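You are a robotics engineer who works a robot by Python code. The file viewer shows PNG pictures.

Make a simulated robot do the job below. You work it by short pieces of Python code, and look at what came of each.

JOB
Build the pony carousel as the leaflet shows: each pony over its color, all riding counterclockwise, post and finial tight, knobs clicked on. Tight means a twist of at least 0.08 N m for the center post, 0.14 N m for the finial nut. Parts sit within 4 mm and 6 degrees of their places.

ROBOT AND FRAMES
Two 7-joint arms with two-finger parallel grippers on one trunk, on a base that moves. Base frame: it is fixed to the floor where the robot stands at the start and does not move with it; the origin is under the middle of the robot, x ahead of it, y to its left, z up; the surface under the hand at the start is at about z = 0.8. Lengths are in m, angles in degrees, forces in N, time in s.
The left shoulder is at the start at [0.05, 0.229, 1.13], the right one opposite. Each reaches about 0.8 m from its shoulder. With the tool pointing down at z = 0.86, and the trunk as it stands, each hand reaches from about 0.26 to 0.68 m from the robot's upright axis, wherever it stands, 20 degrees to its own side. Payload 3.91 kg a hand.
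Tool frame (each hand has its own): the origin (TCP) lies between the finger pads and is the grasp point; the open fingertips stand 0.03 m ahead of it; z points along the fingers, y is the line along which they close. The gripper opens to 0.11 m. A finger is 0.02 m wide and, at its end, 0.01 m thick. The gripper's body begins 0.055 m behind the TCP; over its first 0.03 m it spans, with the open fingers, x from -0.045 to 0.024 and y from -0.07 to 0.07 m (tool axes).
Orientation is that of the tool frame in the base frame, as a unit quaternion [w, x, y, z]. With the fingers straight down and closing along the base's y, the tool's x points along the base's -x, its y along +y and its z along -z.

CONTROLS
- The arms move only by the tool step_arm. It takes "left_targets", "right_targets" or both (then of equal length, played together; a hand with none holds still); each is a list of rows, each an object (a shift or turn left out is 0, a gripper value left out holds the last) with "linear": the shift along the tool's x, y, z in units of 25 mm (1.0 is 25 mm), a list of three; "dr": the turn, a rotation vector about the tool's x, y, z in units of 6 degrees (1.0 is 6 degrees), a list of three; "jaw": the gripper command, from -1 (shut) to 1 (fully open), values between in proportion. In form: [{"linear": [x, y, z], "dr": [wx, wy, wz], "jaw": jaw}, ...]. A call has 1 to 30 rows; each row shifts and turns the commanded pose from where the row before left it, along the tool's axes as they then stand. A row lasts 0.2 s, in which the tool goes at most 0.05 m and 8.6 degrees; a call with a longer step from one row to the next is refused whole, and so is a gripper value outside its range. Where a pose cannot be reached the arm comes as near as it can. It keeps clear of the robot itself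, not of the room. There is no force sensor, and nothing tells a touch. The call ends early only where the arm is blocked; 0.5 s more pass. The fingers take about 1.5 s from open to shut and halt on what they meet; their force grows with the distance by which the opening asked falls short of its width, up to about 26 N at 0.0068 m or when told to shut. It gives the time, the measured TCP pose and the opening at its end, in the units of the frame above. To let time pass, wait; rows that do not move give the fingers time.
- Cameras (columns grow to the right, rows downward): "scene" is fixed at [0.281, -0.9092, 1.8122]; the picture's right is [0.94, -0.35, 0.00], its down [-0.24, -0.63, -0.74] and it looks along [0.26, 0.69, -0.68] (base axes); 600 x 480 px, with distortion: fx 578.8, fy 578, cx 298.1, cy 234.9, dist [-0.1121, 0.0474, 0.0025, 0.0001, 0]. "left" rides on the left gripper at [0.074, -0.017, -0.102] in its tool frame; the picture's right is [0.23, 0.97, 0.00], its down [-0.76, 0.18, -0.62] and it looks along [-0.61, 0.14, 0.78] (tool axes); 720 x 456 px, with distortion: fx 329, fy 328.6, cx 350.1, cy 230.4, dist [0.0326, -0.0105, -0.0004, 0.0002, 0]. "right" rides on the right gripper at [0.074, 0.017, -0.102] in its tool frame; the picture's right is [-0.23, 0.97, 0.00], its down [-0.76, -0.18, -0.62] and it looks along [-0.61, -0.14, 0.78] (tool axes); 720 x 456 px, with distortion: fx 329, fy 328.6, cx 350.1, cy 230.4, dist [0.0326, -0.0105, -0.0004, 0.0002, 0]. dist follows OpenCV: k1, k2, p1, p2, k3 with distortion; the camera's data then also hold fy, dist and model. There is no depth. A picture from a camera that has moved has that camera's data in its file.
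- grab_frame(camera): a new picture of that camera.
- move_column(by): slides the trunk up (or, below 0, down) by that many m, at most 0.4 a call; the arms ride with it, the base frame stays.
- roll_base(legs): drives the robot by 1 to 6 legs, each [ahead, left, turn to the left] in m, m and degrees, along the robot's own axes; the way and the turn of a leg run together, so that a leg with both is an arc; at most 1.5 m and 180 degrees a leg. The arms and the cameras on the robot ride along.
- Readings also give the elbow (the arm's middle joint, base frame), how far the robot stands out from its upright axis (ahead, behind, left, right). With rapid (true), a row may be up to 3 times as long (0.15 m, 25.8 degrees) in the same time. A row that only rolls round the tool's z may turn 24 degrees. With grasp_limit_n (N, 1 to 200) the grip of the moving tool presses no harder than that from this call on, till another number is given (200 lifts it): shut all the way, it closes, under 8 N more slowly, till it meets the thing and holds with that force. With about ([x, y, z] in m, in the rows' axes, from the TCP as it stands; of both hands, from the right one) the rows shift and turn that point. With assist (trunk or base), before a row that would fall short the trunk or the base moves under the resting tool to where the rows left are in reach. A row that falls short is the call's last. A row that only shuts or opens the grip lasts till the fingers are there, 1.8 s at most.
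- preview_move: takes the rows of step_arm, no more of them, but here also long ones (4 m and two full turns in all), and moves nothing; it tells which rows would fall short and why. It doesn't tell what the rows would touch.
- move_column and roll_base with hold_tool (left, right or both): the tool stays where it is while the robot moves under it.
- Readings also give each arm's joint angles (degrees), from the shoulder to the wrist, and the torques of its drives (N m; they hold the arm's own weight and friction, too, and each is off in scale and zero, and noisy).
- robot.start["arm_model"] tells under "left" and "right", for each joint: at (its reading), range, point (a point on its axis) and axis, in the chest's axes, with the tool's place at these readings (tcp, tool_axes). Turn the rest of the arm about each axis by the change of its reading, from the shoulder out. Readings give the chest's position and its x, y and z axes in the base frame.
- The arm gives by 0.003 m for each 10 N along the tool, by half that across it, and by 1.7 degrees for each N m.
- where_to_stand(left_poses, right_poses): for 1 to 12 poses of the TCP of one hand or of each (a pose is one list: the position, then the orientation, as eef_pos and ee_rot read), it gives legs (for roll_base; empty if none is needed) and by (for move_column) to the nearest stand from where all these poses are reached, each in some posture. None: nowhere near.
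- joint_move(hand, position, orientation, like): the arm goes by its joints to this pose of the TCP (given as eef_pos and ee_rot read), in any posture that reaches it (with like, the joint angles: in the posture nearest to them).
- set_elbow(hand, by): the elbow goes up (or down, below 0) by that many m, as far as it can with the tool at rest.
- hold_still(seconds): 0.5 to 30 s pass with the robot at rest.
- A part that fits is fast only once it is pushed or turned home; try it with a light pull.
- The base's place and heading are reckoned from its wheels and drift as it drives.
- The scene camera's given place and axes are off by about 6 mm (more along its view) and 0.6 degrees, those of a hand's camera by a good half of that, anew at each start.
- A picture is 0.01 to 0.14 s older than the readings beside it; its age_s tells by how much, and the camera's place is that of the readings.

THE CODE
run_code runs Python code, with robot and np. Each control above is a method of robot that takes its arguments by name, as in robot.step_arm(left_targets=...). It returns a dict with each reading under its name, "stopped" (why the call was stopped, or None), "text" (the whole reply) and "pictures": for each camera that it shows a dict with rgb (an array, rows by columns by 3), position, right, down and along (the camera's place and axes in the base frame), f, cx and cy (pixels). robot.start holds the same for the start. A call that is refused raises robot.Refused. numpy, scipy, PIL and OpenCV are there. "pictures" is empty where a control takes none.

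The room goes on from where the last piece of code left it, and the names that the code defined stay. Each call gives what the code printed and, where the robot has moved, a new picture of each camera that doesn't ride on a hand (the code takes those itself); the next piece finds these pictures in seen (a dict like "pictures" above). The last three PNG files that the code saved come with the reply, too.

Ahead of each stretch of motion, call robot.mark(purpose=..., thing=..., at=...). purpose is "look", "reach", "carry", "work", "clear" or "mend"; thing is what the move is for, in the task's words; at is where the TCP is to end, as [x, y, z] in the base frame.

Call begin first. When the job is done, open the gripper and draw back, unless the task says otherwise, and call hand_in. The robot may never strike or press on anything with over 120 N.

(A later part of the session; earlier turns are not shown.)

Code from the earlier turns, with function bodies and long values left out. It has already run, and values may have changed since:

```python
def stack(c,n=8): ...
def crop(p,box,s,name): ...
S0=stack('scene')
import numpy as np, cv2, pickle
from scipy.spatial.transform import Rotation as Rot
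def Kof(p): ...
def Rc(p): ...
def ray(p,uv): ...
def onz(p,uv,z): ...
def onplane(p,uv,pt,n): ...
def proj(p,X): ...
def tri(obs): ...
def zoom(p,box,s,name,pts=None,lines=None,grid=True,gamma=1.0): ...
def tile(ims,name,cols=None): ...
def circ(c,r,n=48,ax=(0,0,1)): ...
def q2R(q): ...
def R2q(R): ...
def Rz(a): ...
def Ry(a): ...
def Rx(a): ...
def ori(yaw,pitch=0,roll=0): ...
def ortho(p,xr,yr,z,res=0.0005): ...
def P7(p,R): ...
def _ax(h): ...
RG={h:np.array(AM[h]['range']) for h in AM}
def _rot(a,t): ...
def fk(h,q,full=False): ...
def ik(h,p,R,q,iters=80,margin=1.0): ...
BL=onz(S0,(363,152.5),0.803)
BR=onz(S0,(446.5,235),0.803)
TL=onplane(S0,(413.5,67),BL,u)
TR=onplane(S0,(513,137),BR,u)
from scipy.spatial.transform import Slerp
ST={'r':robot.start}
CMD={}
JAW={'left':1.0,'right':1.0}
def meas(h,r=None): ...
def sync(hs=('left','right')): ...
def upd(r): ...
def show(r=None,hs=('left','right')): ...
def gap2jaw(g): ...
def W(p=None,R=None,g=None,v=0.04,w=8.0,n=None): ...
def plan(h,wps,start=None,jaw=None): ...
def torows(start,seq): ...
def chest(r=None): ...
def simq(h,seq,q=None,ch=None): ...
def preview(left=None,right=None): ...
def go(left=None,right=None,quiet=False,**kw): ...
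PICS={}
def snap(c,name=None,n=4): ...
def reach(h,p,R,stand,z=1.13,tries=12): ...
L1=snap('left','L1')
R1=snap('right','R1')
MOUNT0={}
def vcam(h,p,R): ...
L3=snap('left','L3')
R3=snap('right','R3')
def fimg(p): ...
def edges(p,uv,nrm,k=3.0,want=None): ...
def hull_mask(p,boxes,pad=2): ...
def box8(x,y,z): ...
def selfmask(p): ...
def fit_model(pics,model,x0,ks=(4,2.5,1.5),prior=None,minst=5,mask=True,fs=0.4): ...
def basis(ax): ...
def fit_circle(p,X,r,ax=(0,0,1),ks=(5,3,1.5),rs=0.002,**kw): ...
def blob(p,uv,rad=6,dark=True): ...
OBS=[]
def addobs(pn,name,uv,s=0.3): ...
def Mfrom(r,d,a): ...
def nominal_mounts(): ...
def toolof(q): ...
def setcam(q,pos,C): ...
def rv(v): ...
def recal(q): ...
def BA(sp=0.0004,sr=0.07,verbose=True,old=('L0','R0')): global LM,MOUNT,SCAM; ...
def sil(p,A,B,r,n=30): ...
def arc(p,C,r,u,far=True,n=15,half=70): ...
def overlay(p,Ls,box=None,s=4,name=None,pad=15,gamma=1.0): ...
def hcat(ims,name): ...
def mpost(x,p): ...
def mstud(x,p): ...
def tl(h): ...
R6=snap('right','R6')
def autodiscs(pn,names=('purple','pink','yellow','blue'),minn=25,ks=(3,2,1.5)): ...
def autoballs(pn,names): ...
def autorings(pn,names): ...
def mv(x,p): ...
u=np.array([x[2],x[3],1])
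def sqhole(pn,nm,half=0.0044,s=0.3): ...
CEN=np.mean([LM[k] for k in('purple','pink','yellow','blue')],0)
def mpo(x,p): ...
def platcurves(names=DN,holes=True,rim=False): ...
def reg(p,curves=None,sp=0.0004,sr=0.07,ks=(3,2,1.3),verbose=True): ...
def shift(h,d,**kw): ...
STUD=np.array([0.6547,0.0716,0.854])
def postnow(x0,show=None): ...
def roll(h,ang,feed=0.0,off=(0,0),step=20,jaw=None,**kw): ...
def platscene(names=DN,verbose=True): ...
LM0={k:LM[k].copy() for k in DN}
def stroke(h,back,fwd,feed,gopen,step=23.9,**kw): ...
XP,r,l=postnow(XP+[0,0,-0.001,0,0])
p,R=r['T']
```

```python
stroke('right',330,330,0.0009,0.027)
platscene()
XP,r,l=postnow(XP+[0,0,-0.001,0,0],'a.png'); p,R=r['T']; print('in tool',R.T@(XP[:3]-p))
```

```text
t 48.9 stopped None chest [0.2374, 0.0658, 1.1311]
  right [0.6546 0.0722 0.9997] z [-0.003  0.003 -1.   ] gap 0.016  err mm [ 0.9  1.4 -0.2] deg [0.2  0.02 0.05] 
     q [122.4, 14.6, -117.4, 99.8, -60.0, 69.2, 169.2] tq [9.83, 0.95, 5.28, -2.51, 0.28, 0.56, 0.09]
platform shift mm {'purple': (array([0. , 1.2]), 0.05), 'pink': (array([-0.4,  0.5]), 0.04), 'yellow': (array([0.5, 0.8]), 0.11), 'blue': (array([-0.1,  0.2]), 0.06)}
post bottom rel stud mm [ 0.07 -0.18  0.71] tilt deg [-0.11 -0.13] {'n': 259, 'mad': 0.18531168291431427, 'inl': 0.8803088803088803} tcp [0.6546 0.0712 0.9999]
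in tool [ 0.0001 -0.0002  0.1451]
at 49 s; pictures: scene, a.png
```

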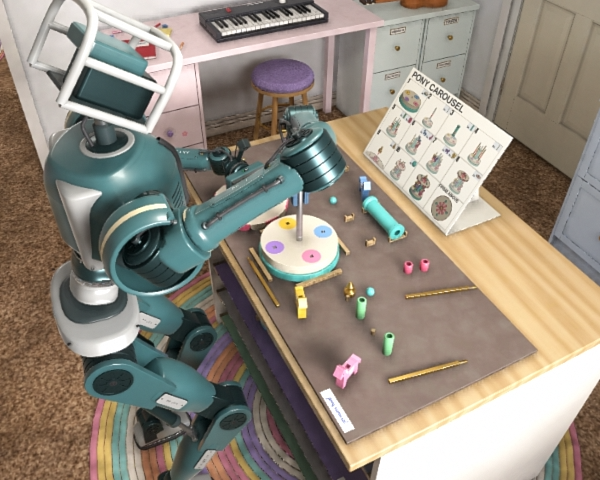

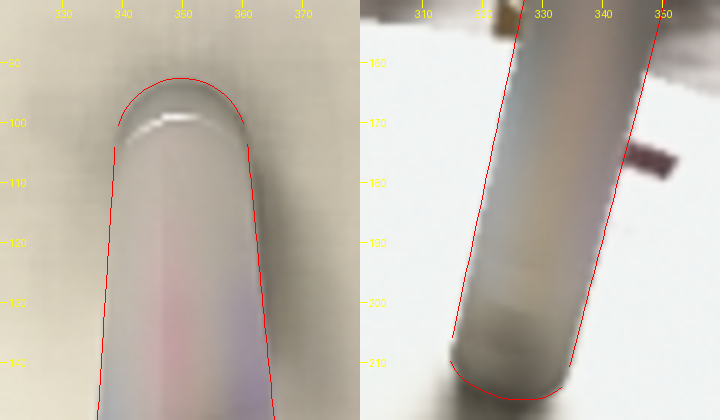

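```python
def platyaw(names=('purple','pink','blue')):
    s=snap('scene'); A=[];B=[]
    for nm in names:
        C0=onz(S0,[o for o in OBS if o[0]=='S0' and o[1]==nm][0][2],LM0[nm][2]); uv=blob(s,proj(s,C0+PSH.get(nm,0)),3.2)
        c,C,r,info=fit_circle(s,onz(s,uv,LM0[nm][2]),0.0225,ks=(1.2,1.0),rs=0.0003)
        if info['mad']<0.2: A.append(C0[:2]); B.append(C[:2]); PSH[nm]=C-C0
    A=np.array(A);B=np.array(B); a=A-A.mean(0); b=B-B.mean(0)
    return np.degrees(np.arctan2((a[:,0]*b[:,1]-a[:,1]*b[:,0]).sum(),(a*b).sum())),len(A)
PSH={}
y0,n=platyaw(); print(y0,n)
stroke('right',330,160,0.0004,0.027)
print(platyaw())
for k in range(7):
    if abs(platyaw()[0]-y0)>1.0: break
    r=upd(robot.step_arm(right_targets=[{'dr':[0,0,23.5/6],'linear':[0,0,0.00004/0.025]}])); CMD['right']=(CMD['right'][0],CMD['right'][1]@Rz(23.5))
    print(k,'q7',r['right_joint angles'][6],'tq',r['right_joint torques'][6],'yaw',platyaw(),'rot err',np.degrees(Rot.from_matrix(meas('right')[1]@CMD['right'][1].T).as_rotvec()).round(2))
XP,r,l=postnow(XP+[0,0,-0.0007,0,0],'a.png')
```

```text
-0.4200691184704249 3
t 55.1 stopped None chest [0.2383, 0.0658, 1.1294]
  right [0.6549 0.073  0.9991] z [-0.002 -0.004 -1.   ] gap 0.0155  err mm [ 1.2  2.2 -0.4] deg [-0.2  -0.03  0.14] 
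     q [107.6, 19.2, -99.5, 99.6, -74.2, 84.0, 5.3] tq [10.22, -0.08, 6.84, -2.14, 0.59, -0.1, 0.16]
(np.float64(-0.6073056666433982), 2)
0 q7 28.8 tq 0.11 yaw (np.float64(-0.47098769319852923), 3) rot err [-0.12 -0.09 -0.15]
1 q7 51.5 tq 0.17 yaw (np.float64(-0.4181331258249055), 3) rot err [-0.14  0.06 -0.02]
2 q7 74.2 tq 0.23 yaw (np.float64(-0.448011278519949), 3) rot err [0.13 0.1  0.12]
3 q7 96.9 tq 0.2 yaw (np.float64(-0.4581161245668717), 3) rot err [0.2  0.19 0.28]
4 q7 119.4 tq 0.12 yaw (np.float64(-0.44279490393438165), 3) rot err [ 0.11  0.08 -0.03]
5 q7 142.2 tq 0.12 yaw (np.float64(-0.467291506727958), 3) rot err [ 0.25 -0.   -0.04]
6 q7 164.3 tq 0.17 yaw (np.float64(-0.4752976784381174), 3) rot err [-0.13 -0.14  0.22]
post bottom rel stud mm [ 0.03 -0.07  0.3 ] tilt deg [-0.05 -0.01] {'n': 260, 'mad': 0.16444336298444895, 'inl': 0.8884615384615384} tcp [0.6545 0.0711 0.9985]
at 60 s; pictures: scene, a.png
```

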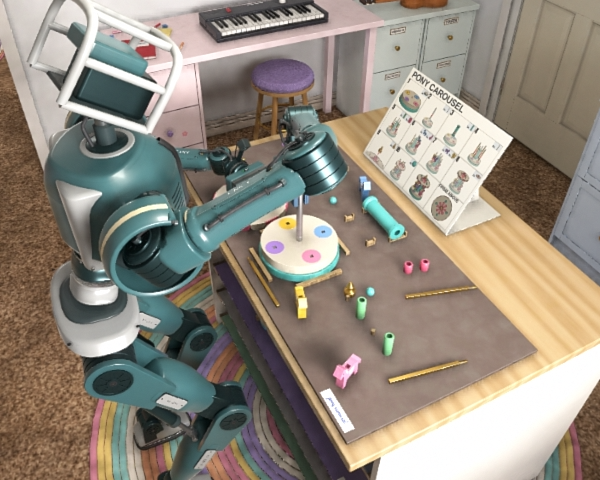

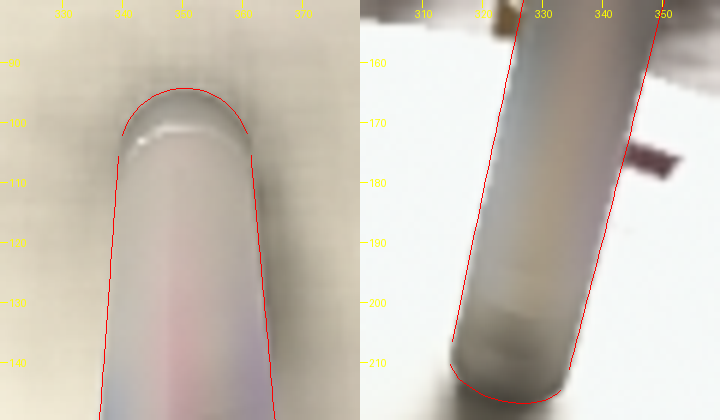

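```python
robot.mark(purpose='work',thing='center post: tighten',at=[0.655,0.072,0.999])
stroke('right',140,40,0.0,0.027,grasp_limit_n=21)
print(platyaw())
for k in range(2):
    if abs(platyaw()[0]-y0)>1.5: break
    r=upd(robot.step_arm(right_targets=[{'dr':[0,0,15/6]}])); CMD['right']=(CMD['right'][0],CMD['right'][1]@Rz(15))
    print(k,'q7',r['right_joint angles'][6],'tq',r['right_joint torques'][6],'yaw',platyaw())
XP,r,l=postnow(XP)
```

```text
t 63.0 stopped None chest [0.2379, 0.0648, 1.1317]
  right [0.6544 0.0731 0.9989] z [-0.002 -0.    -1.   ] gap 0.0153  err mm [ 0.7  2.3 -0.6] deg [ 0.02 -0.02  0.21] 
     q [110.8, 18.6, -104.0, 99.7, -71.4, 80.2, 68.8] tq [10.93, 1.2, 7.01, -3.44, -0.32, 0.0, 0.27]
(np.float64(-0.49620606946033824), 3)
0 q7 82.9 tq 0.22 yaw (np.float64(-0.5070884642858183), 3)
1 q7 97.5 tq 0.23 yaw (np.float64(-0.5139371491152032), 3)
post bottom rel stud mm [-0.19  0.16 -0.75] tilt deg [-0.06  0.08] {'n': 260, 'mad': 0.18952715718203755, 'inl': 0.8884615384615384} tcp [0.6545 0.0717 0.9989]
at 64 s; pictures: scene
```

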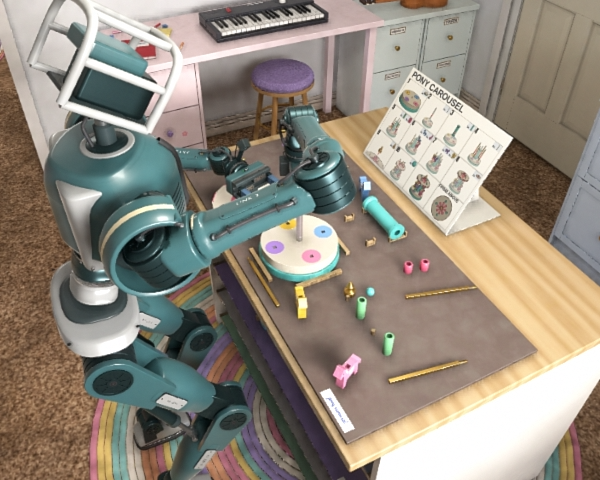

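```python
PICS['R9']=r; PICS['L9']=l
A=tri([(L1,(97.5,159)),])[0] if False else None
a0=onz(L1,(97.2,159),0.834); b0=onz(R3,(297.5,287),0.834); print(a0,b0)
def mcol(x,p):
    a=np.array([x[0],a0[1],x[1]]); b=np.array([x[2],b0[1],x[3]]); return sil(p,a+(b-a)*0.12,a+(b-a)*0.88,x[4],40)
x,info=fit_model([L3,R1,L1,PICS['L4']],mcol,[a0[0],a0[2],b0[0],b0[2],0.018]); print(x,info)
ca=np.array([x[0],a0[1],x[1]]); cb=np.array([x[2],b0[1],x[3]]); uc=(cb-ca)/np.linalg.norm(cb-ca); rcol=x[4]
def mend(x,p):
    A=ca+uc*x[0]; B=cb+uc*x[1]; out=[]
    if p is L1: out+=[circ(A,x[2],40,uc),circ(A,x[3],30,uc)]
    if p is L3: out+=[arc(p,A,x[2],uc,False)]
    if p is R1: out+=[arc(p,B,x[2],uc,False)]
    if p is S0 or p is R6: out+=[arc(p,B,x[2],uc,False,half=60)]
    return out
x,info=fit_model([L1,L3,R1],mend,[0,0,0.022,0.009],ks=(4,2.5,1.5)); print(x,info); cA=ca+uc*x[0]; cB=cb+uc*x[1]; print(cA,cB,np.linalg.norm(cA-cB))
m=lambda p:[circ(cA,x[2],40,uc),circ(cA,x[3],30,uc),circ(cB,x[2],40,uc),circ(cB,x[3],30,uc)]
hcat([overlay(L1,m(L1),box=(60,120,130,190),s=6),overlay(R3,m(R3),box=(280,255,340,315),s=7),overlay(R1,m(R1),box=(360,160,420,225),s=6)],'a.png')
```

```text
[0.8925 0.1611 0.834 ] [0.909  0.0337 0.834 ]
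[0.8896 0.8386 0.9032 0.8368 0.0176] {'n': 276, 'mad': 0.17288327178947938, 'inl': 0.9891304347826086}
[-0.0031  0.0048  0.0212  0.0081] {'n': 95, 'mad': 0.16651777551808414, 'inl': 0.8210526315789474}
[0.8893 0.1641 0.8386] [0.9037 0.0289 0.8367] 0.13599632169947304
at 64 s; pictures: a.png
```

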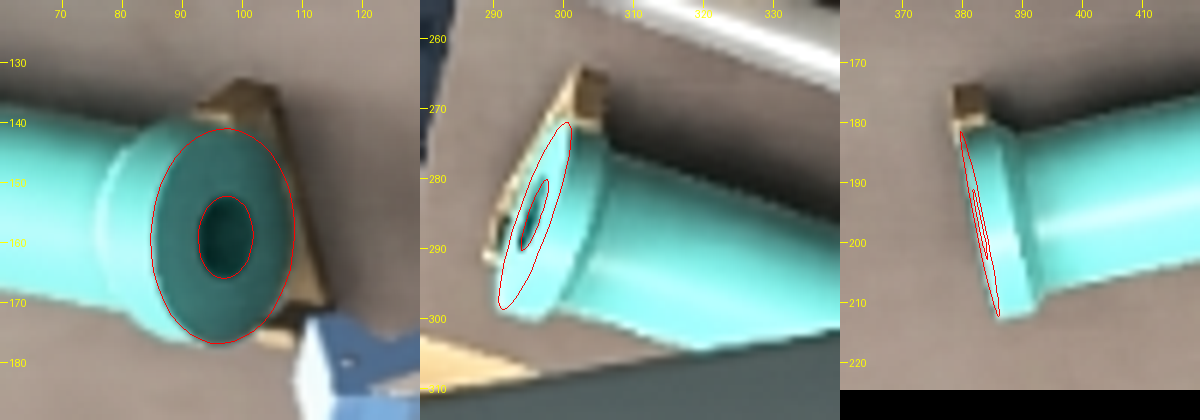

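```python
pl,Rl=PICS['L6']['T']
def tool_on(pic,uv,axis,val,T):
    p,R=T; n=R[:,axis]; return R.T@(onplane(pic,uv,p+n*val,n)-p)
for nm,uv,ax,val in [('rail top corner front',(539,75),0,0.024),('rail top corner back',(577,85),0,0.024),('rail low corner',(503,57),2,-0.055),('teal corner',(583,86),0,0.026),('teal back',(626,96),0,0.026),('screw',(547,103),0,0.024),('finger base',(484,140),0,0.01)]:
    print(nm,tool_on(R6,uv,ax,val,(pl,Rl)))
c=vcam('left',np.zeros(3),np.eye(3))
for uv in [(102,248),(590,323),(31,330)]: print(onplane(c,uv,(0.024,0,0),(1,0,0)))
def boxlines(x,y,z,T):
    p,R=T; B=box8(x,y,z)@R.T+p; return [np.linspace(B[i],B[j],6) for i in range(8) for j in range(i) if bin(i^j).count('1')==1]
Ls=boxlines((-0.045,0.024),(-0.07,0.07),(-0.085,-0.055),(pl,Rl))
a=overlay(R6,Ls,box=(420,20,720,320),s=3)
S=snap('scene'); Tr=tl('right'); Tl=tl('left')
b=overlay(S,sum([boxlines((-0.045,0.024),(-0.07,0.07),(-0.085,-0.055),T)+boxlines((0.06,0.11),(-0.045,0.045),(-0.14,-0.09),T) for T in (Tl,)],[]),box=(190,120,290,220),s=9)
hcat([a,b],'a.png')
```

```text
rail top corner front [ 0.024   0.057  -0.0524]
rail top corner back [ 0.024   0.056  -0.0702]
rail low corner [-0.0224  0.0554 -0.055 ]
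teal corner [ 0.026   0.0564 -0.0715]
teal back [ 0.026   0.0557 -0.0918]
screw [ 0.024   0.0471 -0.0619]
finger base [ 0.01    0.0217 -0.049 ]
[ 0.024  -0.0542 -0.0566]
[ 0.024   0.0528 -0.0561]
[ 0.024  -0.054  -0.0745]
at 64 s; pictures: a.png
```

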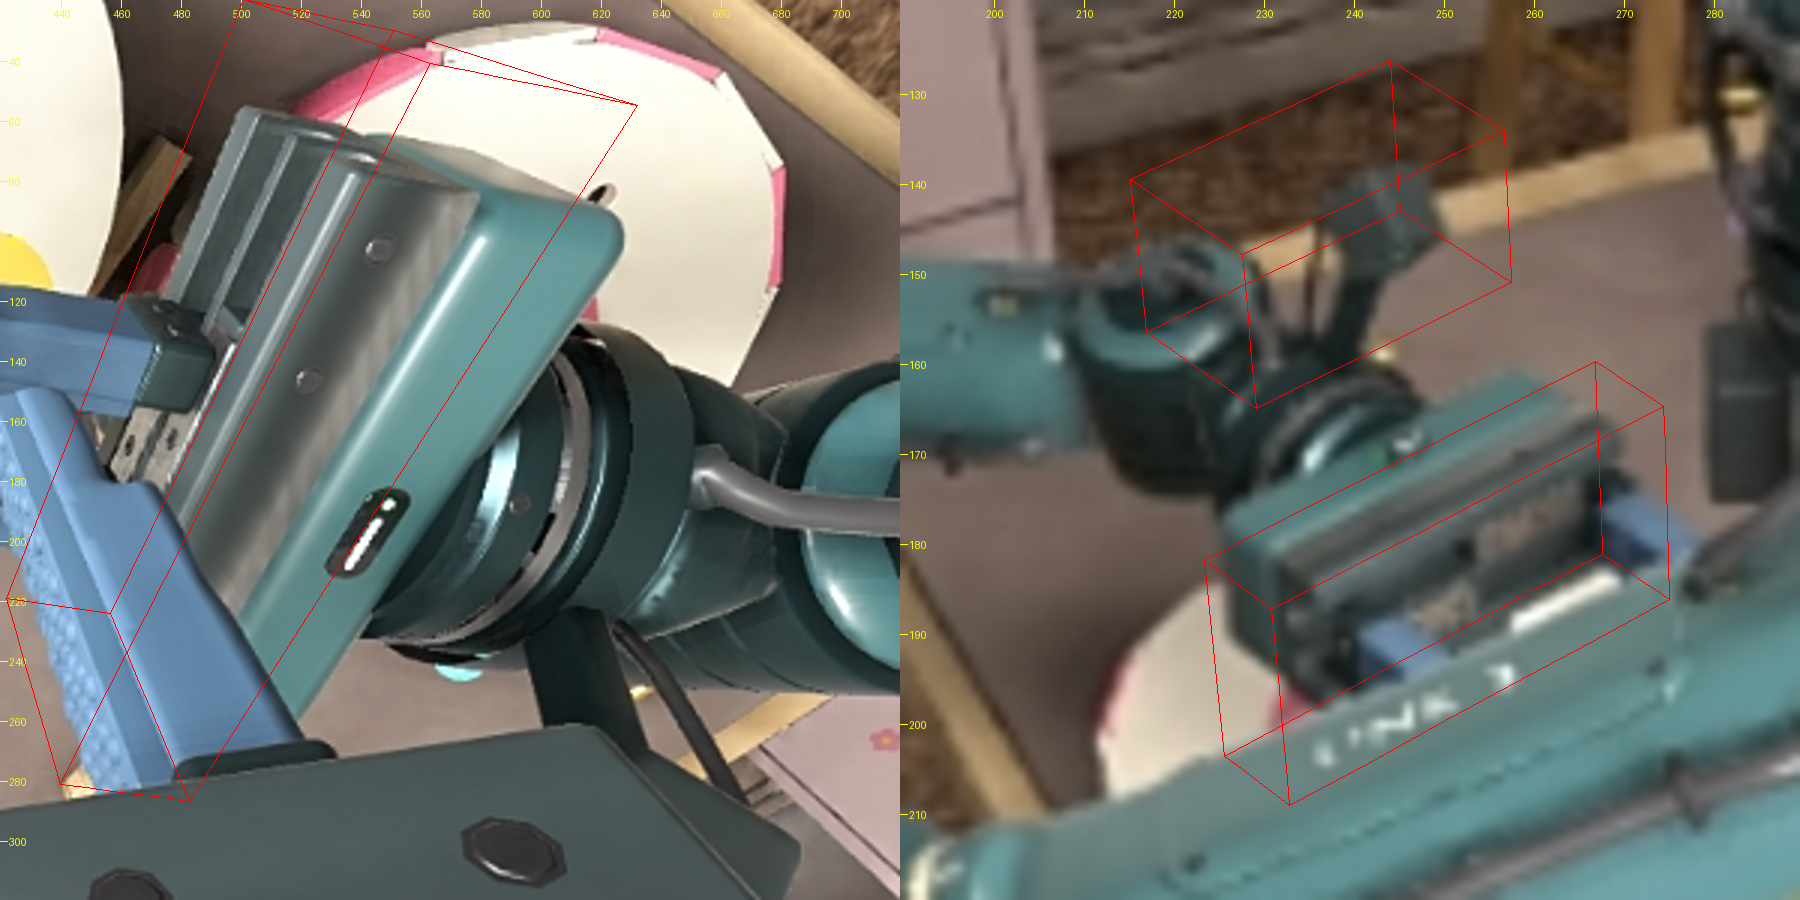

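```python
col=r'''
def _grid(x,y,z,d=0.008):
    a=[np.linspace(r[0],r[1],max(2,int(np.ceil(abs(r[1]-r[0])/d))+1)) for r in (x,y,z)]
    G=np.stack(np.meshgrid(*a,indexing='ij'),-1); m=np.zeros(G.shape[:3],bool); m[[0,-1]]=1; m[:,[0,-1]]=1; m[:,:,[0,-1]]=1; return G[m]
def gboxes(h,g):
    s=-1 if h=='left' else 1; B={'rail':((-0.024,0.025),(-0.057,0.057),(-0.072,-0.054)),'body':((-0.045,0.027),(-0.057,0.057),(-0.095,-0.072)),'wrist':((-0.035,0.035),(-0.035,0.035),(-0.15,-0.095)),
      'wrist2':((-0.045,0.045),(-0.045,0.045),(-0.235,-0.15)),'cam':((0.06,0.108),(s*0.02-0.025,s*0.02+0.025),(-0.135,-0.088)),'brk':((0.035,0.08),(s*0.012-0.012,s*0.012+0.012),(-0.14,-0.112))}
    for k,sg in (('f+',1),('f-',-1)):
        B[k+'t']=((-0.01,0.01),tuple(sorted((sg*g/2,sg*(g/2+0.011)))),(0.008,0.03)); B[k]=((-0.011,0.011),tuple(sorted((sg*g/2,sg*(g/2+0.016)))),(-0.054,0.008))
    return B
_GP={}
def gpts(h,g):
    k=(h,round(g,3))
    if k not in _GP:
        B=gboxes(h,g); P=[_grid(*b,d=0.005 if n[0]=='f' else 0.008) for n,b in B.items()]; _GP[k]=(np.concatenate(P),np.concatenate([[n]*len(p) for n,p in zip(B,P)]))
    return _GP[k]
def sdcyl(P,c,r,z0,z1):
    a=np.hypot(P[:,0]-c[0],P[:,1]-c[1])-r; b=np.maximum(z0-P[:,2],P[:,2]-z1); return np.hypot(np.maximum(a,0),np.maximum(b,0))+np.minimum(np.maximum(a,b),0)
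def sdbox(P,c,R,hf):
    q=np.abs((P-c)@R)-hf; return np.linalg.norm(np.maximum(q,0),axis=1)+np.minimum(q.max(1),0)
ENV={}
def vc(n,c,r,z0,z1): ENV[n]=lambda P,c=np.array(c[:2]),r=r,z0=z0,z1=z1: sdcyl(P,c,r,z0,z1)
def bx(n,c,yaw,hf,R=None): ENV[n]=lambda P,c=np.array(c),R=Rz(yaw) if R is None else R,hf=np.array(hf): sdbox(P,c,R,hf)
def armpts(h,q):
    c,C=chest(); _,_,_,pts=fk(h,q,True); pts=pts@C.T+c
    return np.r_[np.linspace(pts[1],pts[3],12),np.linspace(pts[3],pts[5],16)],np.r_[np.full(12,0.062),np.linspace(0.06,0.042,16)]
def check(left=None,right=None,skip=(),thr=0.02,sub=2,held={}):
    seqs={}
    for h,w in (('left',left),('right',right)):
        seqs[h]=(plan(h,w) if isinstance(w[0],dict) else list(w)) if w else [(*CMD[h],JAW[h])]
    N=max(len(s) for s in seqs.values()); QS={}; best={}
    for h in seqs:
        mv_=len(seqs[h])>1; seqs[h]=seqs[h]+[seqs[h][-1]]*(N-len(seqs[h])); QS[h],es=simq(h,seqs[h])
        if mv_: print(h,'rows',N,'ik err %.4f'%es.max(),'q end',QS[h][-1].round(),'min margin',np.minimum(QS[h]-RG[h][:,0],RG[h][:,1]-QS[h]).min(0).round())
    def note(k,d,i,part):
        if k not in best or d<best[k][0]: best[k]=(round(float(d),4),i,str(part))
    act=[h for h,w in (('left',left),('right',right)) if w]
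    for i in range(N):
      for f in np.arange(1,sub+1)/sub:
        S={}
        for h in seqs:
            p0,R0=(seqs[h][i-1][:2] if i else CMD[h]); p,R,j=seqs[h][i]; p=p0+(p-p0)*f; R=R0@Rot.from_rotvec(Rot.from_matrix(R0.T@R).as_rotvec()*f).as_matrix()
            g=(j+1)*0.055 if j>-1 else ST['r'][h+'_finger_gap'] if JAW[h]==-1 else 0.02
            G,nm=gpts(h,g)
            if h in held: G=np.r_[G,held[h]]; nm=np.r_[nm,['held']*len(held[h])]
            S[h]=(p,R,g,G@R.T+p,nm,*armpts(h,QS[h][i]))
        for h in act:
            p,R,g,P,nm,A,ra=S[h]
            for n,fn in ENV.items():
                if n in skip: continue
                d=fn(P); k=d.argmin(); note((h,n),d[k],i,nm[k]); d=fn(A)-ra; note((h,n+'/arm'),d.min(),i,'arm%d'%d.argmin())
        for h,o in (('left','right'),('right','left')):
            p,R,g=S[o][:3]; P,nm,A,ra=S[h][3:]
            for n,b in gboxes(o,g).items():
                b=np.array(b); c=p+R@b.mean(1); hf=(b[:,1]-b[:,0])/2
                d=sdbox(P,c,R,hf); k=d.argmin(); note((h,'other hand'),d[k],i,nm[k]+'>'+n); d=sdbox(A,c,R,hf)-ra; note((h,'arm>other hand'),d.min(),i,n)
        d=np.linalg.norm(S['left'][5][:,None]-S['right'][5][None],axis=2)-S['left'][6][:,None]-S['right'][6][None]; note(('both','arms'),d.min(),i,'')
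    print('  close:',{k[0][0]+':'+k[1]:v for k,v in sorted(best.items(),key=lambda kv:kv[1][0]) if v[0]<(thr+0.02 if 'arm' in k[1] else thr)})
def Rmid(A,B,f): return A@Rot.from_rotvec(Rot.from_matrix(A.T@B).as_rotvec()*f).as_matrix()
def path(h,pts,Rs,gs=None,v=0.04,w=8.4,slow_end=None):
    """smooth path through pts; Rs: list of (fraction of way,R); returns rows (p,R,jaw)"""
    from scipy.interpolate import PchipInterpolator
    P=np.array([CMD[h][0]]+[np.array(p,float) for p in pts]); s=np.r_[0,np.cumsum(np.linalg.norm(np.diff(P,axis=0),axis=1)+1e-6)]; Ls=s[-1]; s/=Ls
    f=PchipInterpolator(s,P); u=np.linspace(0,1,401); X=f(u)
    ks=[0]+[s[k] if isinstance(k,int) else k for k,_ in Rs]; RR=[CMD[h][1]]+[R for _,R in Rs]
    if ks[-1]<1: ks.append(1.0); RR.append(RR[-1])
    sl=Slerp(ks,Rot.from_matrix(RR)); Q=sl(u); dl=np.linalg.norm(np.diff(X,axis=0),axis=1); vv=np.full(400,v)
    if slow_end: vv=np.where((1-u[1:])*Ls<slow_end[0],slow_end[1],v)
    cost=np.r_[0,np.cumsum(np.maximum(dl/vv,np.degrees((Q[:-1].inv()*Q[1:]).magnitude())/w))]; n=max(1,int(np.ceil(cost[-1])))
    uu=np.interp(np.arange(1,n+1)/n*cost[-1],cost,u); out=[]
    for a in np.clip(uu,0,1):
        j=JAW[h]
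        for k,g in (gs or []):
            if a>=(s[k] if isinstance(k,int) else k)-1e-9: j=gap2jaw(g)
        out.append((f(a),sl(a).as_matrix(),j))
    return out
def wait(h,n,g=None): return [(CMD[h][0],CMD[h][1],JAW[h] if g is None else gap2jaw(g))]*n
'''
open('col.py','w').write(col); exec(col)
ZM=0.807
ENV['mat']=lambda P: P[:,2]-ZM
vc('platform',CEN,0.095,0.8,0.854); vc('base',CEN,0.102,0.8,0.827); vc('post',CEN,0.008,0.85,1.046)
CAN=(LM['cF']+LM['cB'])/2; vc('canopy',CAN,0.103,0.8,0.831); vc('canopyhub',CAN,0.02,0.8,0.868); vc('canopycone',CAN,0.04,0.8,0.845)
for k in('g1','g2','p1','p2'): vc(k,LM[k],0.0095,0.8,LM[k][2])
for k in('kA','kB','kC','kD'): vc(k,LM[k],0.01,0.8,0.827)
vc('finial',(0.713,-0.10),0.014,0.8,0.855)
bx('yellowpony',(0.595,-0.097,0.84),-10,(0.012,0.042,0.038)); bx('pinkpony',(0.617,-0.31,0.84),30,(0.042,0.012,0.038)); bx('bluepony',(0.905,0.21,0.84),0,(0.025,0.042,0.038)); bx('purplepony',(0.795,0.47,0.84),-30,(0.042,0.012,0.038))
nL=np.cross(BR-BL,TL-BL); nL/=np.linalg.norm(nL); RL=np.array([u,np.cross(nL,u),nL]).T if False else None
e1=(BR-BL)/np.linalg.norm(BR-BL); bx('leaflet',(BL+TR)/2+[0,0.01,0],0,(0.215,0.155,0.005),R=np.array([e1,np.cross(nL,e1),nL]).T)
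bx('chest',(0.24,0.066,1.05),4.3,(0.16,0.15,0.3))
for nm,c in (('cr1',(0.824,0.147)),('cr2',(0.835,0.036))): bx(nm,(*c,0.817),5.6,(0.016,0.004,0.012))
for nm,c in (('cr3',cA),('cr4',cB)): bx(nm,(c[0],c[1],0.817),5.6,(0.03,0.006,0.012))
for k in range(4):
    d=Rz(5.7+90*k)[:,0]; bx('rail%d'%k,(*(CEN+d*0.1065)[:2],0.813),5.7+90*k,(0.005,0.061,0.0065))
yawc=np.degrees(np.arctan2(uc[0],-uc[1])); Rcol=Rz(yawc)@Ry(-30)@ori(90); Gc=cA+uc*0.105; Gc[2]=0.8375; pgc=Gc-Rcol[:,2]*0.02; print(yawc,pgc)
tl('left'); tl('right'); print(np.degrees(np.arctan2(-CMD['right'][1][1,0],-CMD['right'][1][0,0])))
lw=path('left',[(0.71,0.21,0.98),(0.80,0.13,0.96),pgc-Rcol[:,2]*0.06],[(1.0,Rcol)],[(0.0,0.05)])
Robs=ori(50,68,180)
rw=wait('right',1,0.05); JAW['right']=rw[0][2]; rw+=path('right',[CMD['right'][0]+[-0.005,-0.005,0.07],(0.61,0.02,1.085),(0.565,-0.035,1.06)],[(1,CMD['right'][1]),(1.0,Robs)]); JAW['right']=-1.0
check(lw,rw)
```

```text
6.106875180488154 [0.8905 0.0586 0.8548]
162.74536367221657
left rows 14 ik err 0.0002 q end [  79.   -4.  -83.   55. -130.   76.  -26.] min margin [ 83.  19.  64.  24.  34.  39. 106.]
right rows 14 ik err 0.0635 q end [ 145.   77. -146.  143.  -89.   15.   10.] min margin [ 9. 40.  1.  1. 61. 31. 75.]
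  close: {'r:chest': (-0.0008, 9, 'wrist2'), 'l:chest/arm': (0.0005, 13, 'arm4'), 'r:post': (0.0065, 4, 'f-t'), 'r:chest/arm': (0.0183, 13, 'arm0'), 'l:post/arm': (0.0194, 13, 'arm22')}
at 64 s; pictures: none, as the robot has not moved
```

```python
bx('chest',(0.24,0.066,1.05),4.3,(0.15,0.10,0.3))
Robs=ori(82,70,180); pobs=np.array([0.635,-0.07,1.065])
rw=wait('right',1,0.06); JAW['right']=rw[0][2]; rw+=path('right',[CMD['right'][0]+[-0.003,0,0.06],(0.645,0.04,1.095),(0.64,-0.02,1.09),pobs],[(1,CMD['right'][1]),(1.0,Robs)]); JAW['right']=-1.0
check(lw,rw); preview(right=[W(pobs+[0,0.1,0.03]),W(pobs,Robs)])
```

```text
left rows 17 ik err 0.0002 q end [  79.   -4.  -83.   55. -130.   76.  -26.] min margin [ 83.  19.  64.  24.  34.  39. 106.]
right rows 17 ik err 0.0001 q end [ 88.  81. -88. 125. -34.  39. -63.] min margin [48. 40. 39. 11. 78. 33. 75.]
  close: {'r:post': (0.0067, 0, 'rail'), 'l:post/arm': (0.0194, 16, 'arm22')}
right 18 every row is in reach
at 64 s; pictures: scene
```

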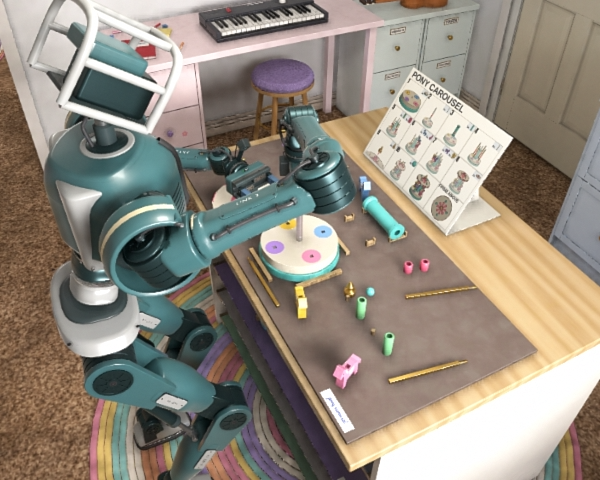

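```python
robot.mark(purpose='clear',thing='center post',at=pobs.tolist())
go(right=[W(g=0.06)],quiet=True,grasp_limit_n=200)
rw=rw[1:]
robot.mark(purpose='reach',thing='column',at=pgc.tolist())
go(left=lw,right=rw)
L10=snap('left','L10'); R10=snap('right','R10'); print(ST['r']['left_elbow'],ST['r']['right_elbow'])
def mcol(x,p):
    a=np.array([x[0],cA[1],x[1]]); b=np.array([x[2],cB[1],x[3]]); return sil(p,a+(b-a)*0.12,a+(b-a)*0.88,0.0177,40)
x,info=fit_model([L10],mcol,[cA[0],cA[2],cB[0],cB[2]],prior=[0.002]*4); print(x,info)
p,R=L10['T']; print('grip point in tool',R.T@(np.array([x[0],cA[1],x[1]])*(1-.105/.136)+np.array([x[2],cB[1],x[3]])*.105/.136-p))
overlay(L10,mcol(x,L10),box=(0,0,720,330),s=2,name='a.png'); zoom(R10,(0,0,720,330),2,'b.png')
```

```text
t 68.5 stopped None chest [0.2373, 0.0645, 1.1308]
  left [0.8632 0.0558 0.9139] z [ 0.499  0.052 -0.865] gap 0.0502  err mm [2.5 0.4 7.1] deg [-0.02 -0.12 -0.07] 
     q [79.3, -4.6, -81.3, 54.3, -130.5, 76.6, -27.5] tq [16.81, -1.19, 5.06, 1.16, -0.49, -0.16, 0.01]
  right [ 0.6333 -0.0708  1.0655] z [ 0.139  0.928 -0.345] gap 0.0598  err mm [-1.7 -0.8  0.5] deg [-0.21 -0.08 -0.48] 
     q [87.1, 81.7, -86.6, 125.7, -34.6, 38.7, -61.4] tq [6.29, 0.55, 6.77, -0.83, 0.47, -0.42, 0.04]
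[0.5743, 0.2751, 1.0747] [0.3903, -0.4569, 1.1262]
[0.8915 0.8382 0.9042 0.8387] {'n': 84, 'mad': 0.07696833886698229, 'inl': 0.9761904761904762}
grip point in tool [0.0002 0.005  0.0848]
at 69 s; pictures: scene, a.png, b.png
```

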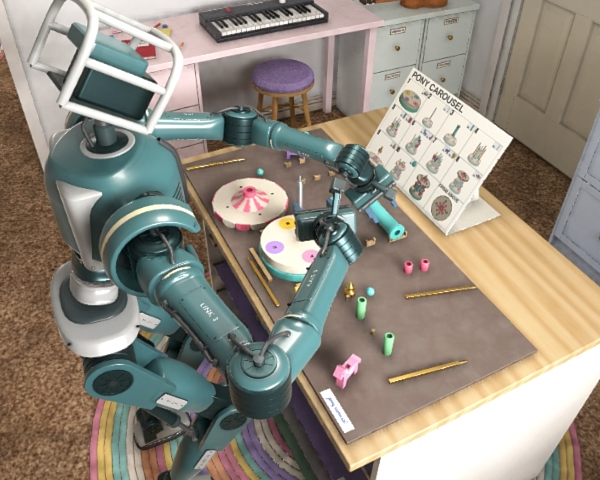

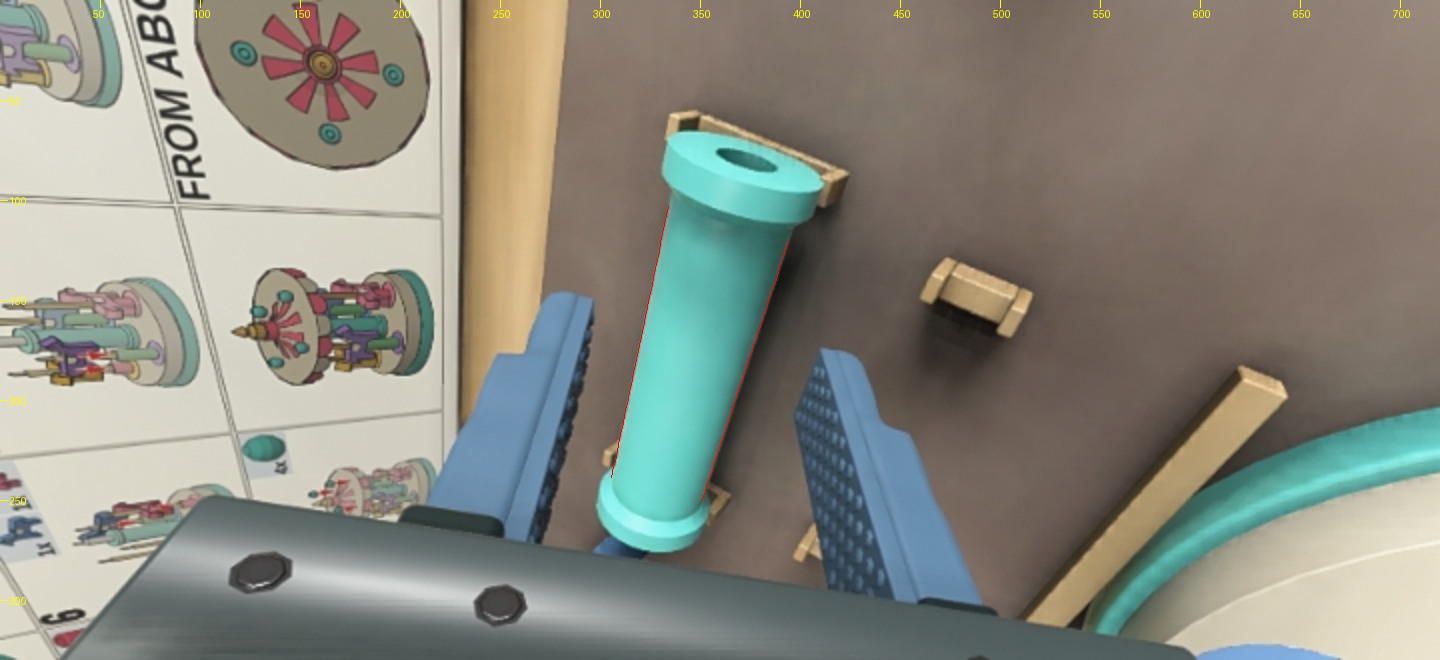

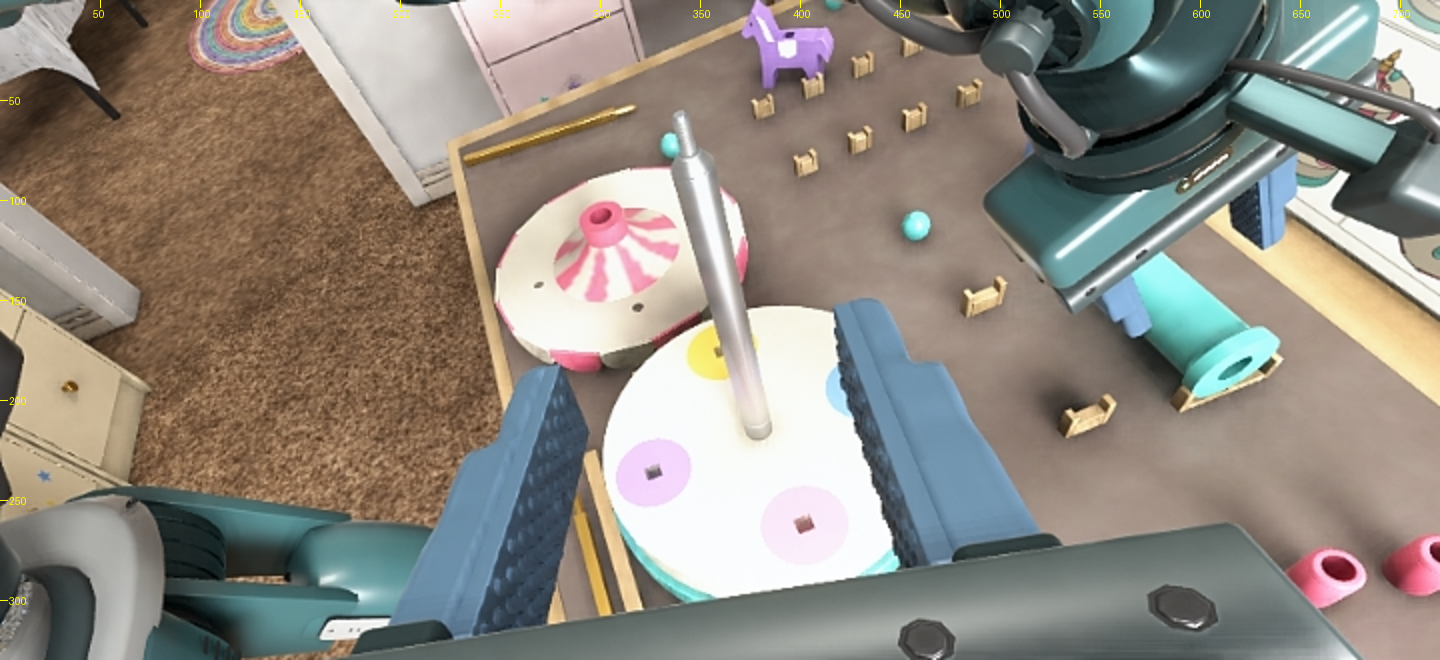

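```python
CMD['left']=L10['T']; p,R=CMD['left']; pgc=p+R@np.array([0.0002,0.005,0.0638])
go(left=[W(pgc-R[:,2]*0.035,Rcol,g=0.048,v=0.02),W(pgc,Rcol,v=0.012)])
L11=snap('left','L11')
def mend2(x,p):
    B=np.array(x[:3]); return [circ(B,x[3],60,uc),circ(B,x[4],40,uc)]+sil(p,B-uc*0.02,B-uc*0.1,0.0177,40)
x,info=fit_model([L10,L11],mend2,[0.9042,cB[1],0.8385,0.0212,0.0085]); print(x,info)
p,R=L11['T']; print('top centre in tool',R.T@(x[:3]-p),R.T@uc)
overlay(L11,mend2(x,L11),box=(200,0,520,300),s=2.5,name='a.png')
```

```text
t 70.0 stopped None chest [0.2372, 0.0646, 1.1308]
  left [0.8911 0.0584 0.8538] z [ 0.499  0.052 -0.865] gap 0.0474  err mm [ 0.2 -0.3 -2.9] deg [-0.02 -0.12 -0.07] 
     q [75.1, -11.5, -83.1, 36.0, -131.0, 65.4, -34.1] tq [17.67, -2.22, 3.65, 1.63, -0.36, -0.32, -0.06]
[0.9064 0.0289 0.8348 0.0219 0.0085] {'n': 342, 'mad': 0.5535887067924812, 'inl': 0.6374269005847953}
top centre in tool [ 0.0308 -0.0015  0.0218] [0.9999 0.0065 0.0136]
at 70 s; pictures: scene, a.png
```

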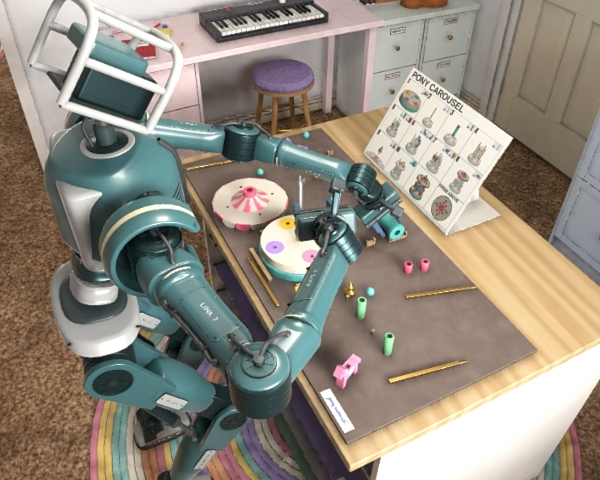

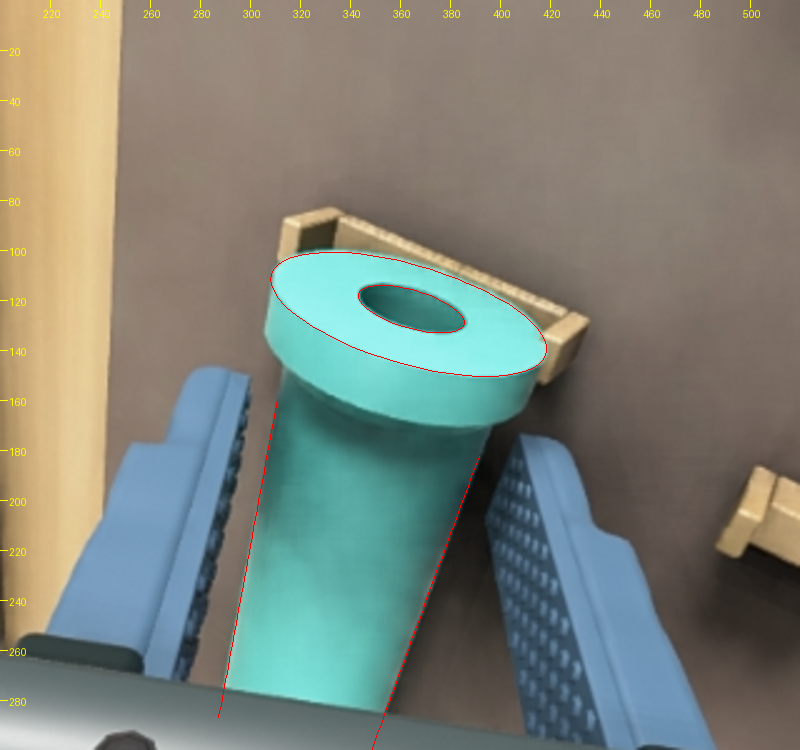

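```python
go(left=[W(g=0.0)])
CMD['left']=L11['T']
Rcp=ori(-58,90,180); colheld=np.concatenate([circ((x_,0,0.021),r_,16,(1,0,0)) for x_,r_ in [(0.031,0.022),(0.02,0.022),(0,0.018),(-0.03,0.018),(-0.06,0.018),(-0.095,0.022),(-0.105,0.022)]])
pcp=np.array([STUD[0],STUD[1]+0.0007,1.046+0.014+0.105])-Rcp[:,2]*0.021
p0=CMD['left'][0]
lw=path('left',[p0+[-0.005,0,0.045],(0.82,0.075,1.03),(0.73,0.085,1.155),pcp],[(1,Rcol),(3,Rmid(Rcol,Rcp,0.85)),(1.0,Rcp)])
check(lw,held={'left':colheld},skip=('cr3','cr4'))
```

```text
t 70.9 stopped None chest [0.2374, 0.0645, 1.1308]
  left [0.8918 0.0598 0.8536] z [ 0.504  0.052 -0.862] gap 0.0412  err mm [ 0.9  1.1 -3.1] deg [ 0.02 -0.45 -0.15] 
     q [75.2, -11.3, -83.4, 36.5, -131.4, 65.3, -33.6] tq [15.39, -1.64, 3.15, 1.51, 0.13, 0.3, 0.18]
left rows 13 ik err 0.0001 q end [  50.   32.  -37.  133. -127.   45.   20.] min margin [ 91.  14.  65.  11.  34.  44. 139.]
  close: {'l:bluepony': (0.0019, 0, 'held'), 'l:post': (0.0118, 12, 'held'), 'l:post/arm': (0.0209, 0, 'arm21')}
at 71 s; pictures: scene
```

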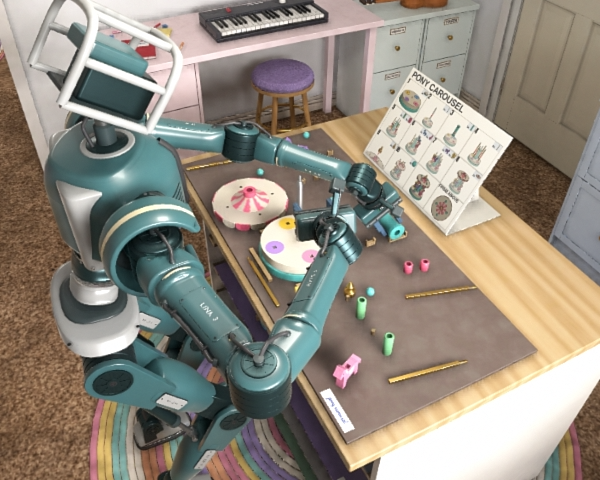

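```python
L12=snap('left','L12'); R12=snap('right','R12')
hcat([zoom(L12,(240,60,480,300),4,None),zoom(R12,(520,70,690,230),5,None)],'a.png')
```

```text
at 71 s; pictures: a.png
```

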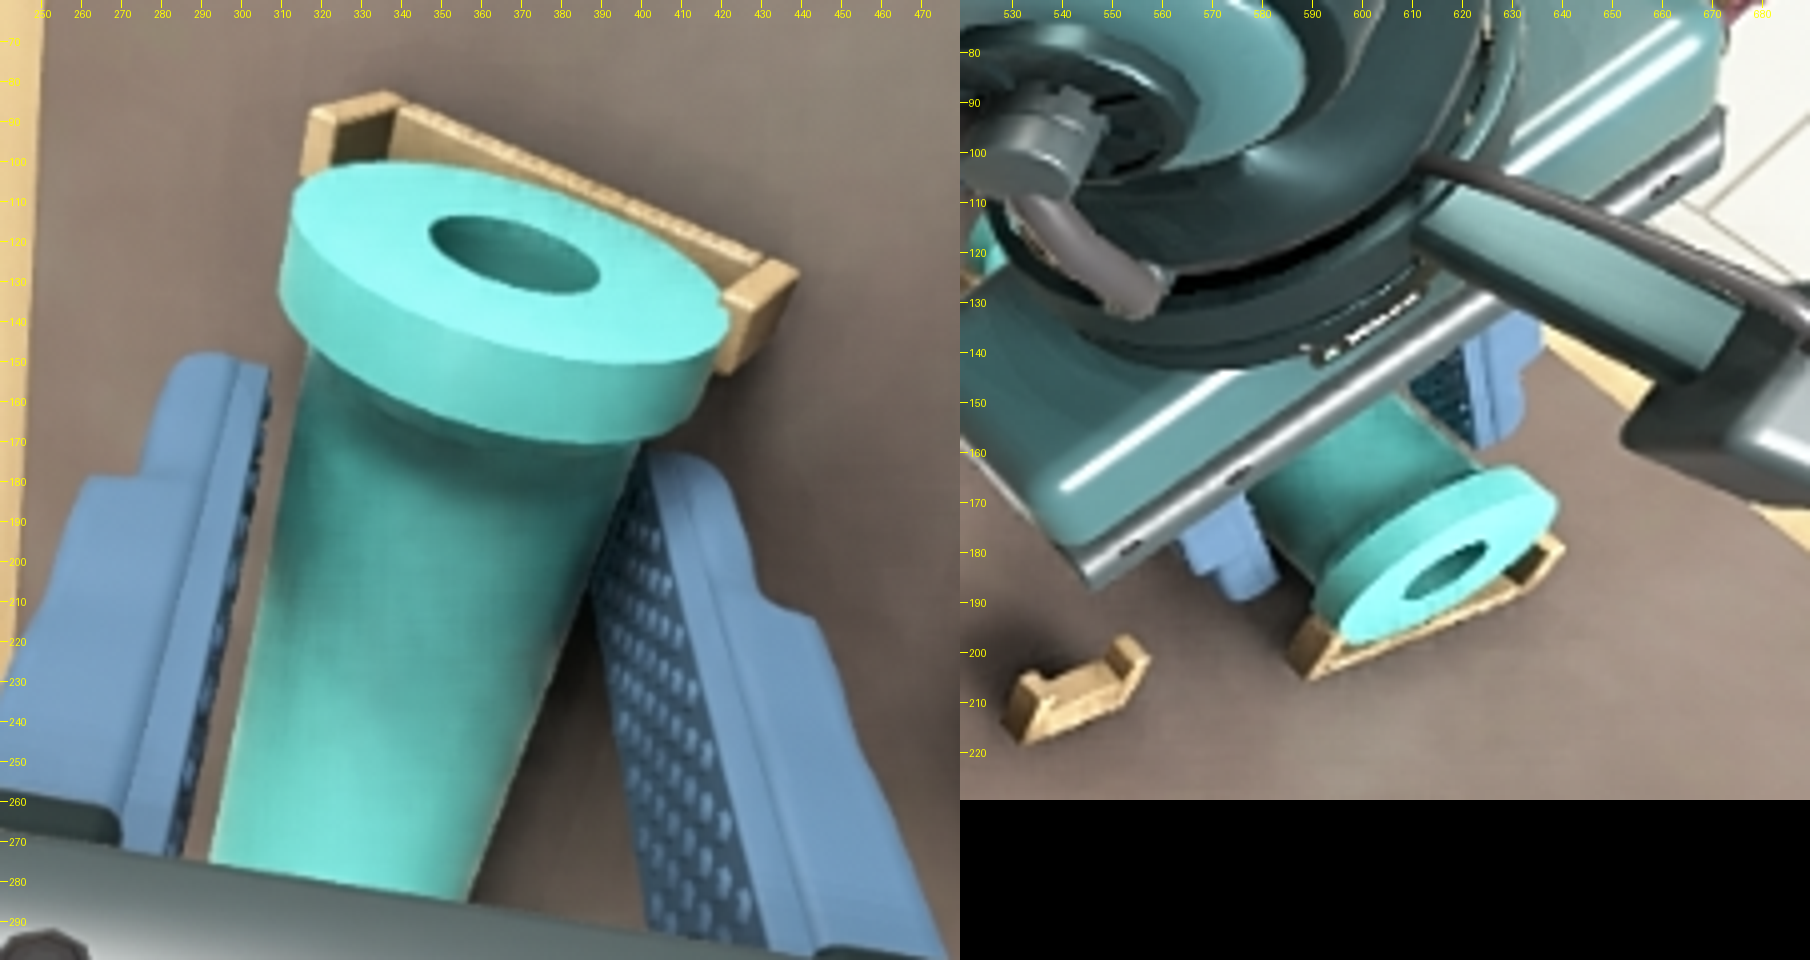

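```python
robot.mark(purpose='carry',thing='column',at=pcp.tolist())
go(left=[shift('left',[-0.003,0,0.03],v=0.015)])
L13=snap('left','L13')
def mcolt(x,p):
    tp,tR=p['T']; B=tp+tR@np.array(x[:3]); u=tR@np.array([1,x[3],x[4]]); u/=np.linalg.norm(u); return [circ(B,0.022,60,u),circ(B,0.0085,40,u)]+sil(p,B-u*0.02,B-u*0.1,0.0179,40)
for q in (L12,L13):
    x,info=fit_model([q],mcolt,[0.031,0,0.021,0,0]); print(x,info)
overlay(L13,mcolt(x,L13),box=(200,0,520,300),s=2.5,name='a.png')
```

```text
t 71.9 stopped None chest [0.2372, 0.0645, 1.1307]
  left [0.8848 0.0601 0.8825] z [ 0.498  0.055 -0.866] gap 0.0412  err mm [-3.2  1.9 -0.4] deg [ 0.01 -0.01  0.41] 
     q [77.6, -8.7, -82.6, 42.8, -130.4, 69.9, -31.7] tq [18.48, -1.85, 4.72, 1.11, -0.45, -0.19, -0.02]
[0.031  0.0001 0.0224 0.0081 0.0021] {'n': 153, 'mad': 0.15611588511830074, 'inl': 0.9738562091503268}
[0.031  0.0001 0.0223 0.0075 0.0003] {'n': 153, 'mad': 0.15314440898439935, 'inl': 0.9738562091503268}
at 72 s; pictures: scene, a.png
```

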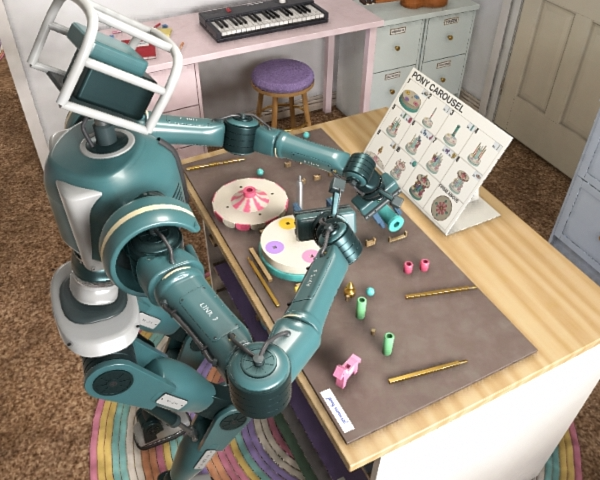

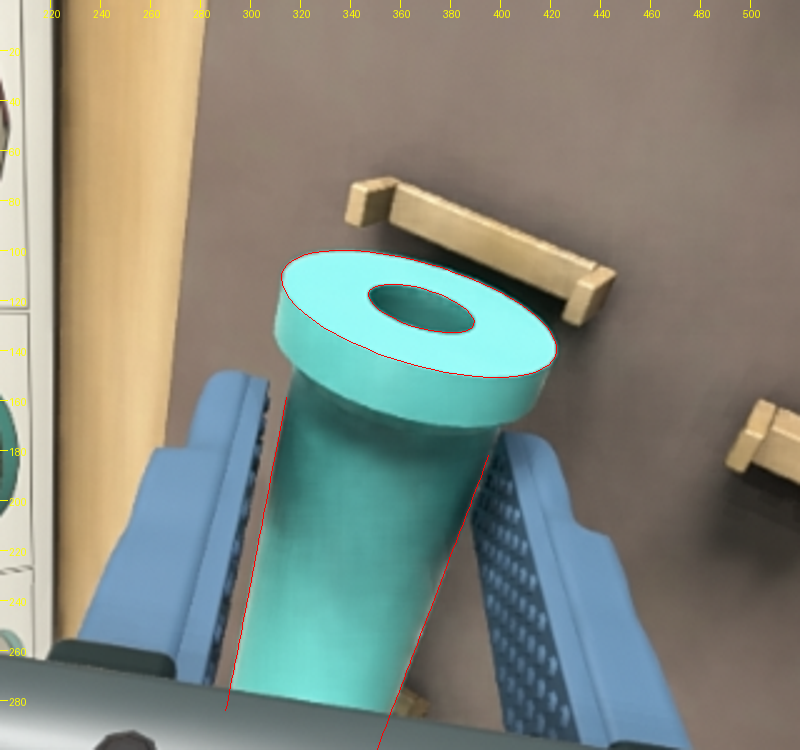

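```python
CMD['left']=L13['T']
pcp=np.array([STUD[0],STUD[1]+0.0007,1.046+0.016+0.105])-Rcp[:,2]*0.0223
p0=CMD['left'][0]
lw=path('left',[p0+[-0.012,0,0.035],(0.82,0.075,1.03),(0.73,0.085,1.158),pcp],[(3,Rmid(Rcol,Rcp,0.85)),(1.0,Rcp)],v=0.035,w=7.5)
check(lw,held={'left':colheld},skip=('cr3','cr4'))
go(left=lw)
L14=snap('left','L14'); R14=snap('right','R14')
x,info=fit_model([L14],mcolt,[0.031,0,0.022,0,0]); print(x,info); XC=x
zoom(R14,(160,0,560,300),3,'a.png')
```

```text
left rows 13 ik err 0.0002 q end [  50.   33.  -37.  133. -127.   45.   21.] min margin [ 92.  21.  68.  11.  36.  45. 145.]
  close: {'l:bluepony': (0.0021, 0, 'held'), 'l:post': (0.0139, 11, 'held')}
t 74.9 stopped None chest [0.237, 0.0647, 1.1295]
  left [0.6448 0.094  1.1682] z [ 0.529 -0.849  0.001] gap 0.0412  err mm [1.9 2.8 1.2] deg [-0.14  0.08 -0.06] 
     q [49.0, 31.6, -35.4, 133.1, -125.5, 46.1, 18.5] tq [11.75, 1.53, 4.67, 1.56, -0.23, -1.0, 0.01]
[ 0.0308  0.0002  0.0232  0.0061 -0.007 ] {'n': 154, 'mad': 0.12535863261248809, 'inl': 0.9675324675324676}
at 75 s; pictures: scene, a.png
```

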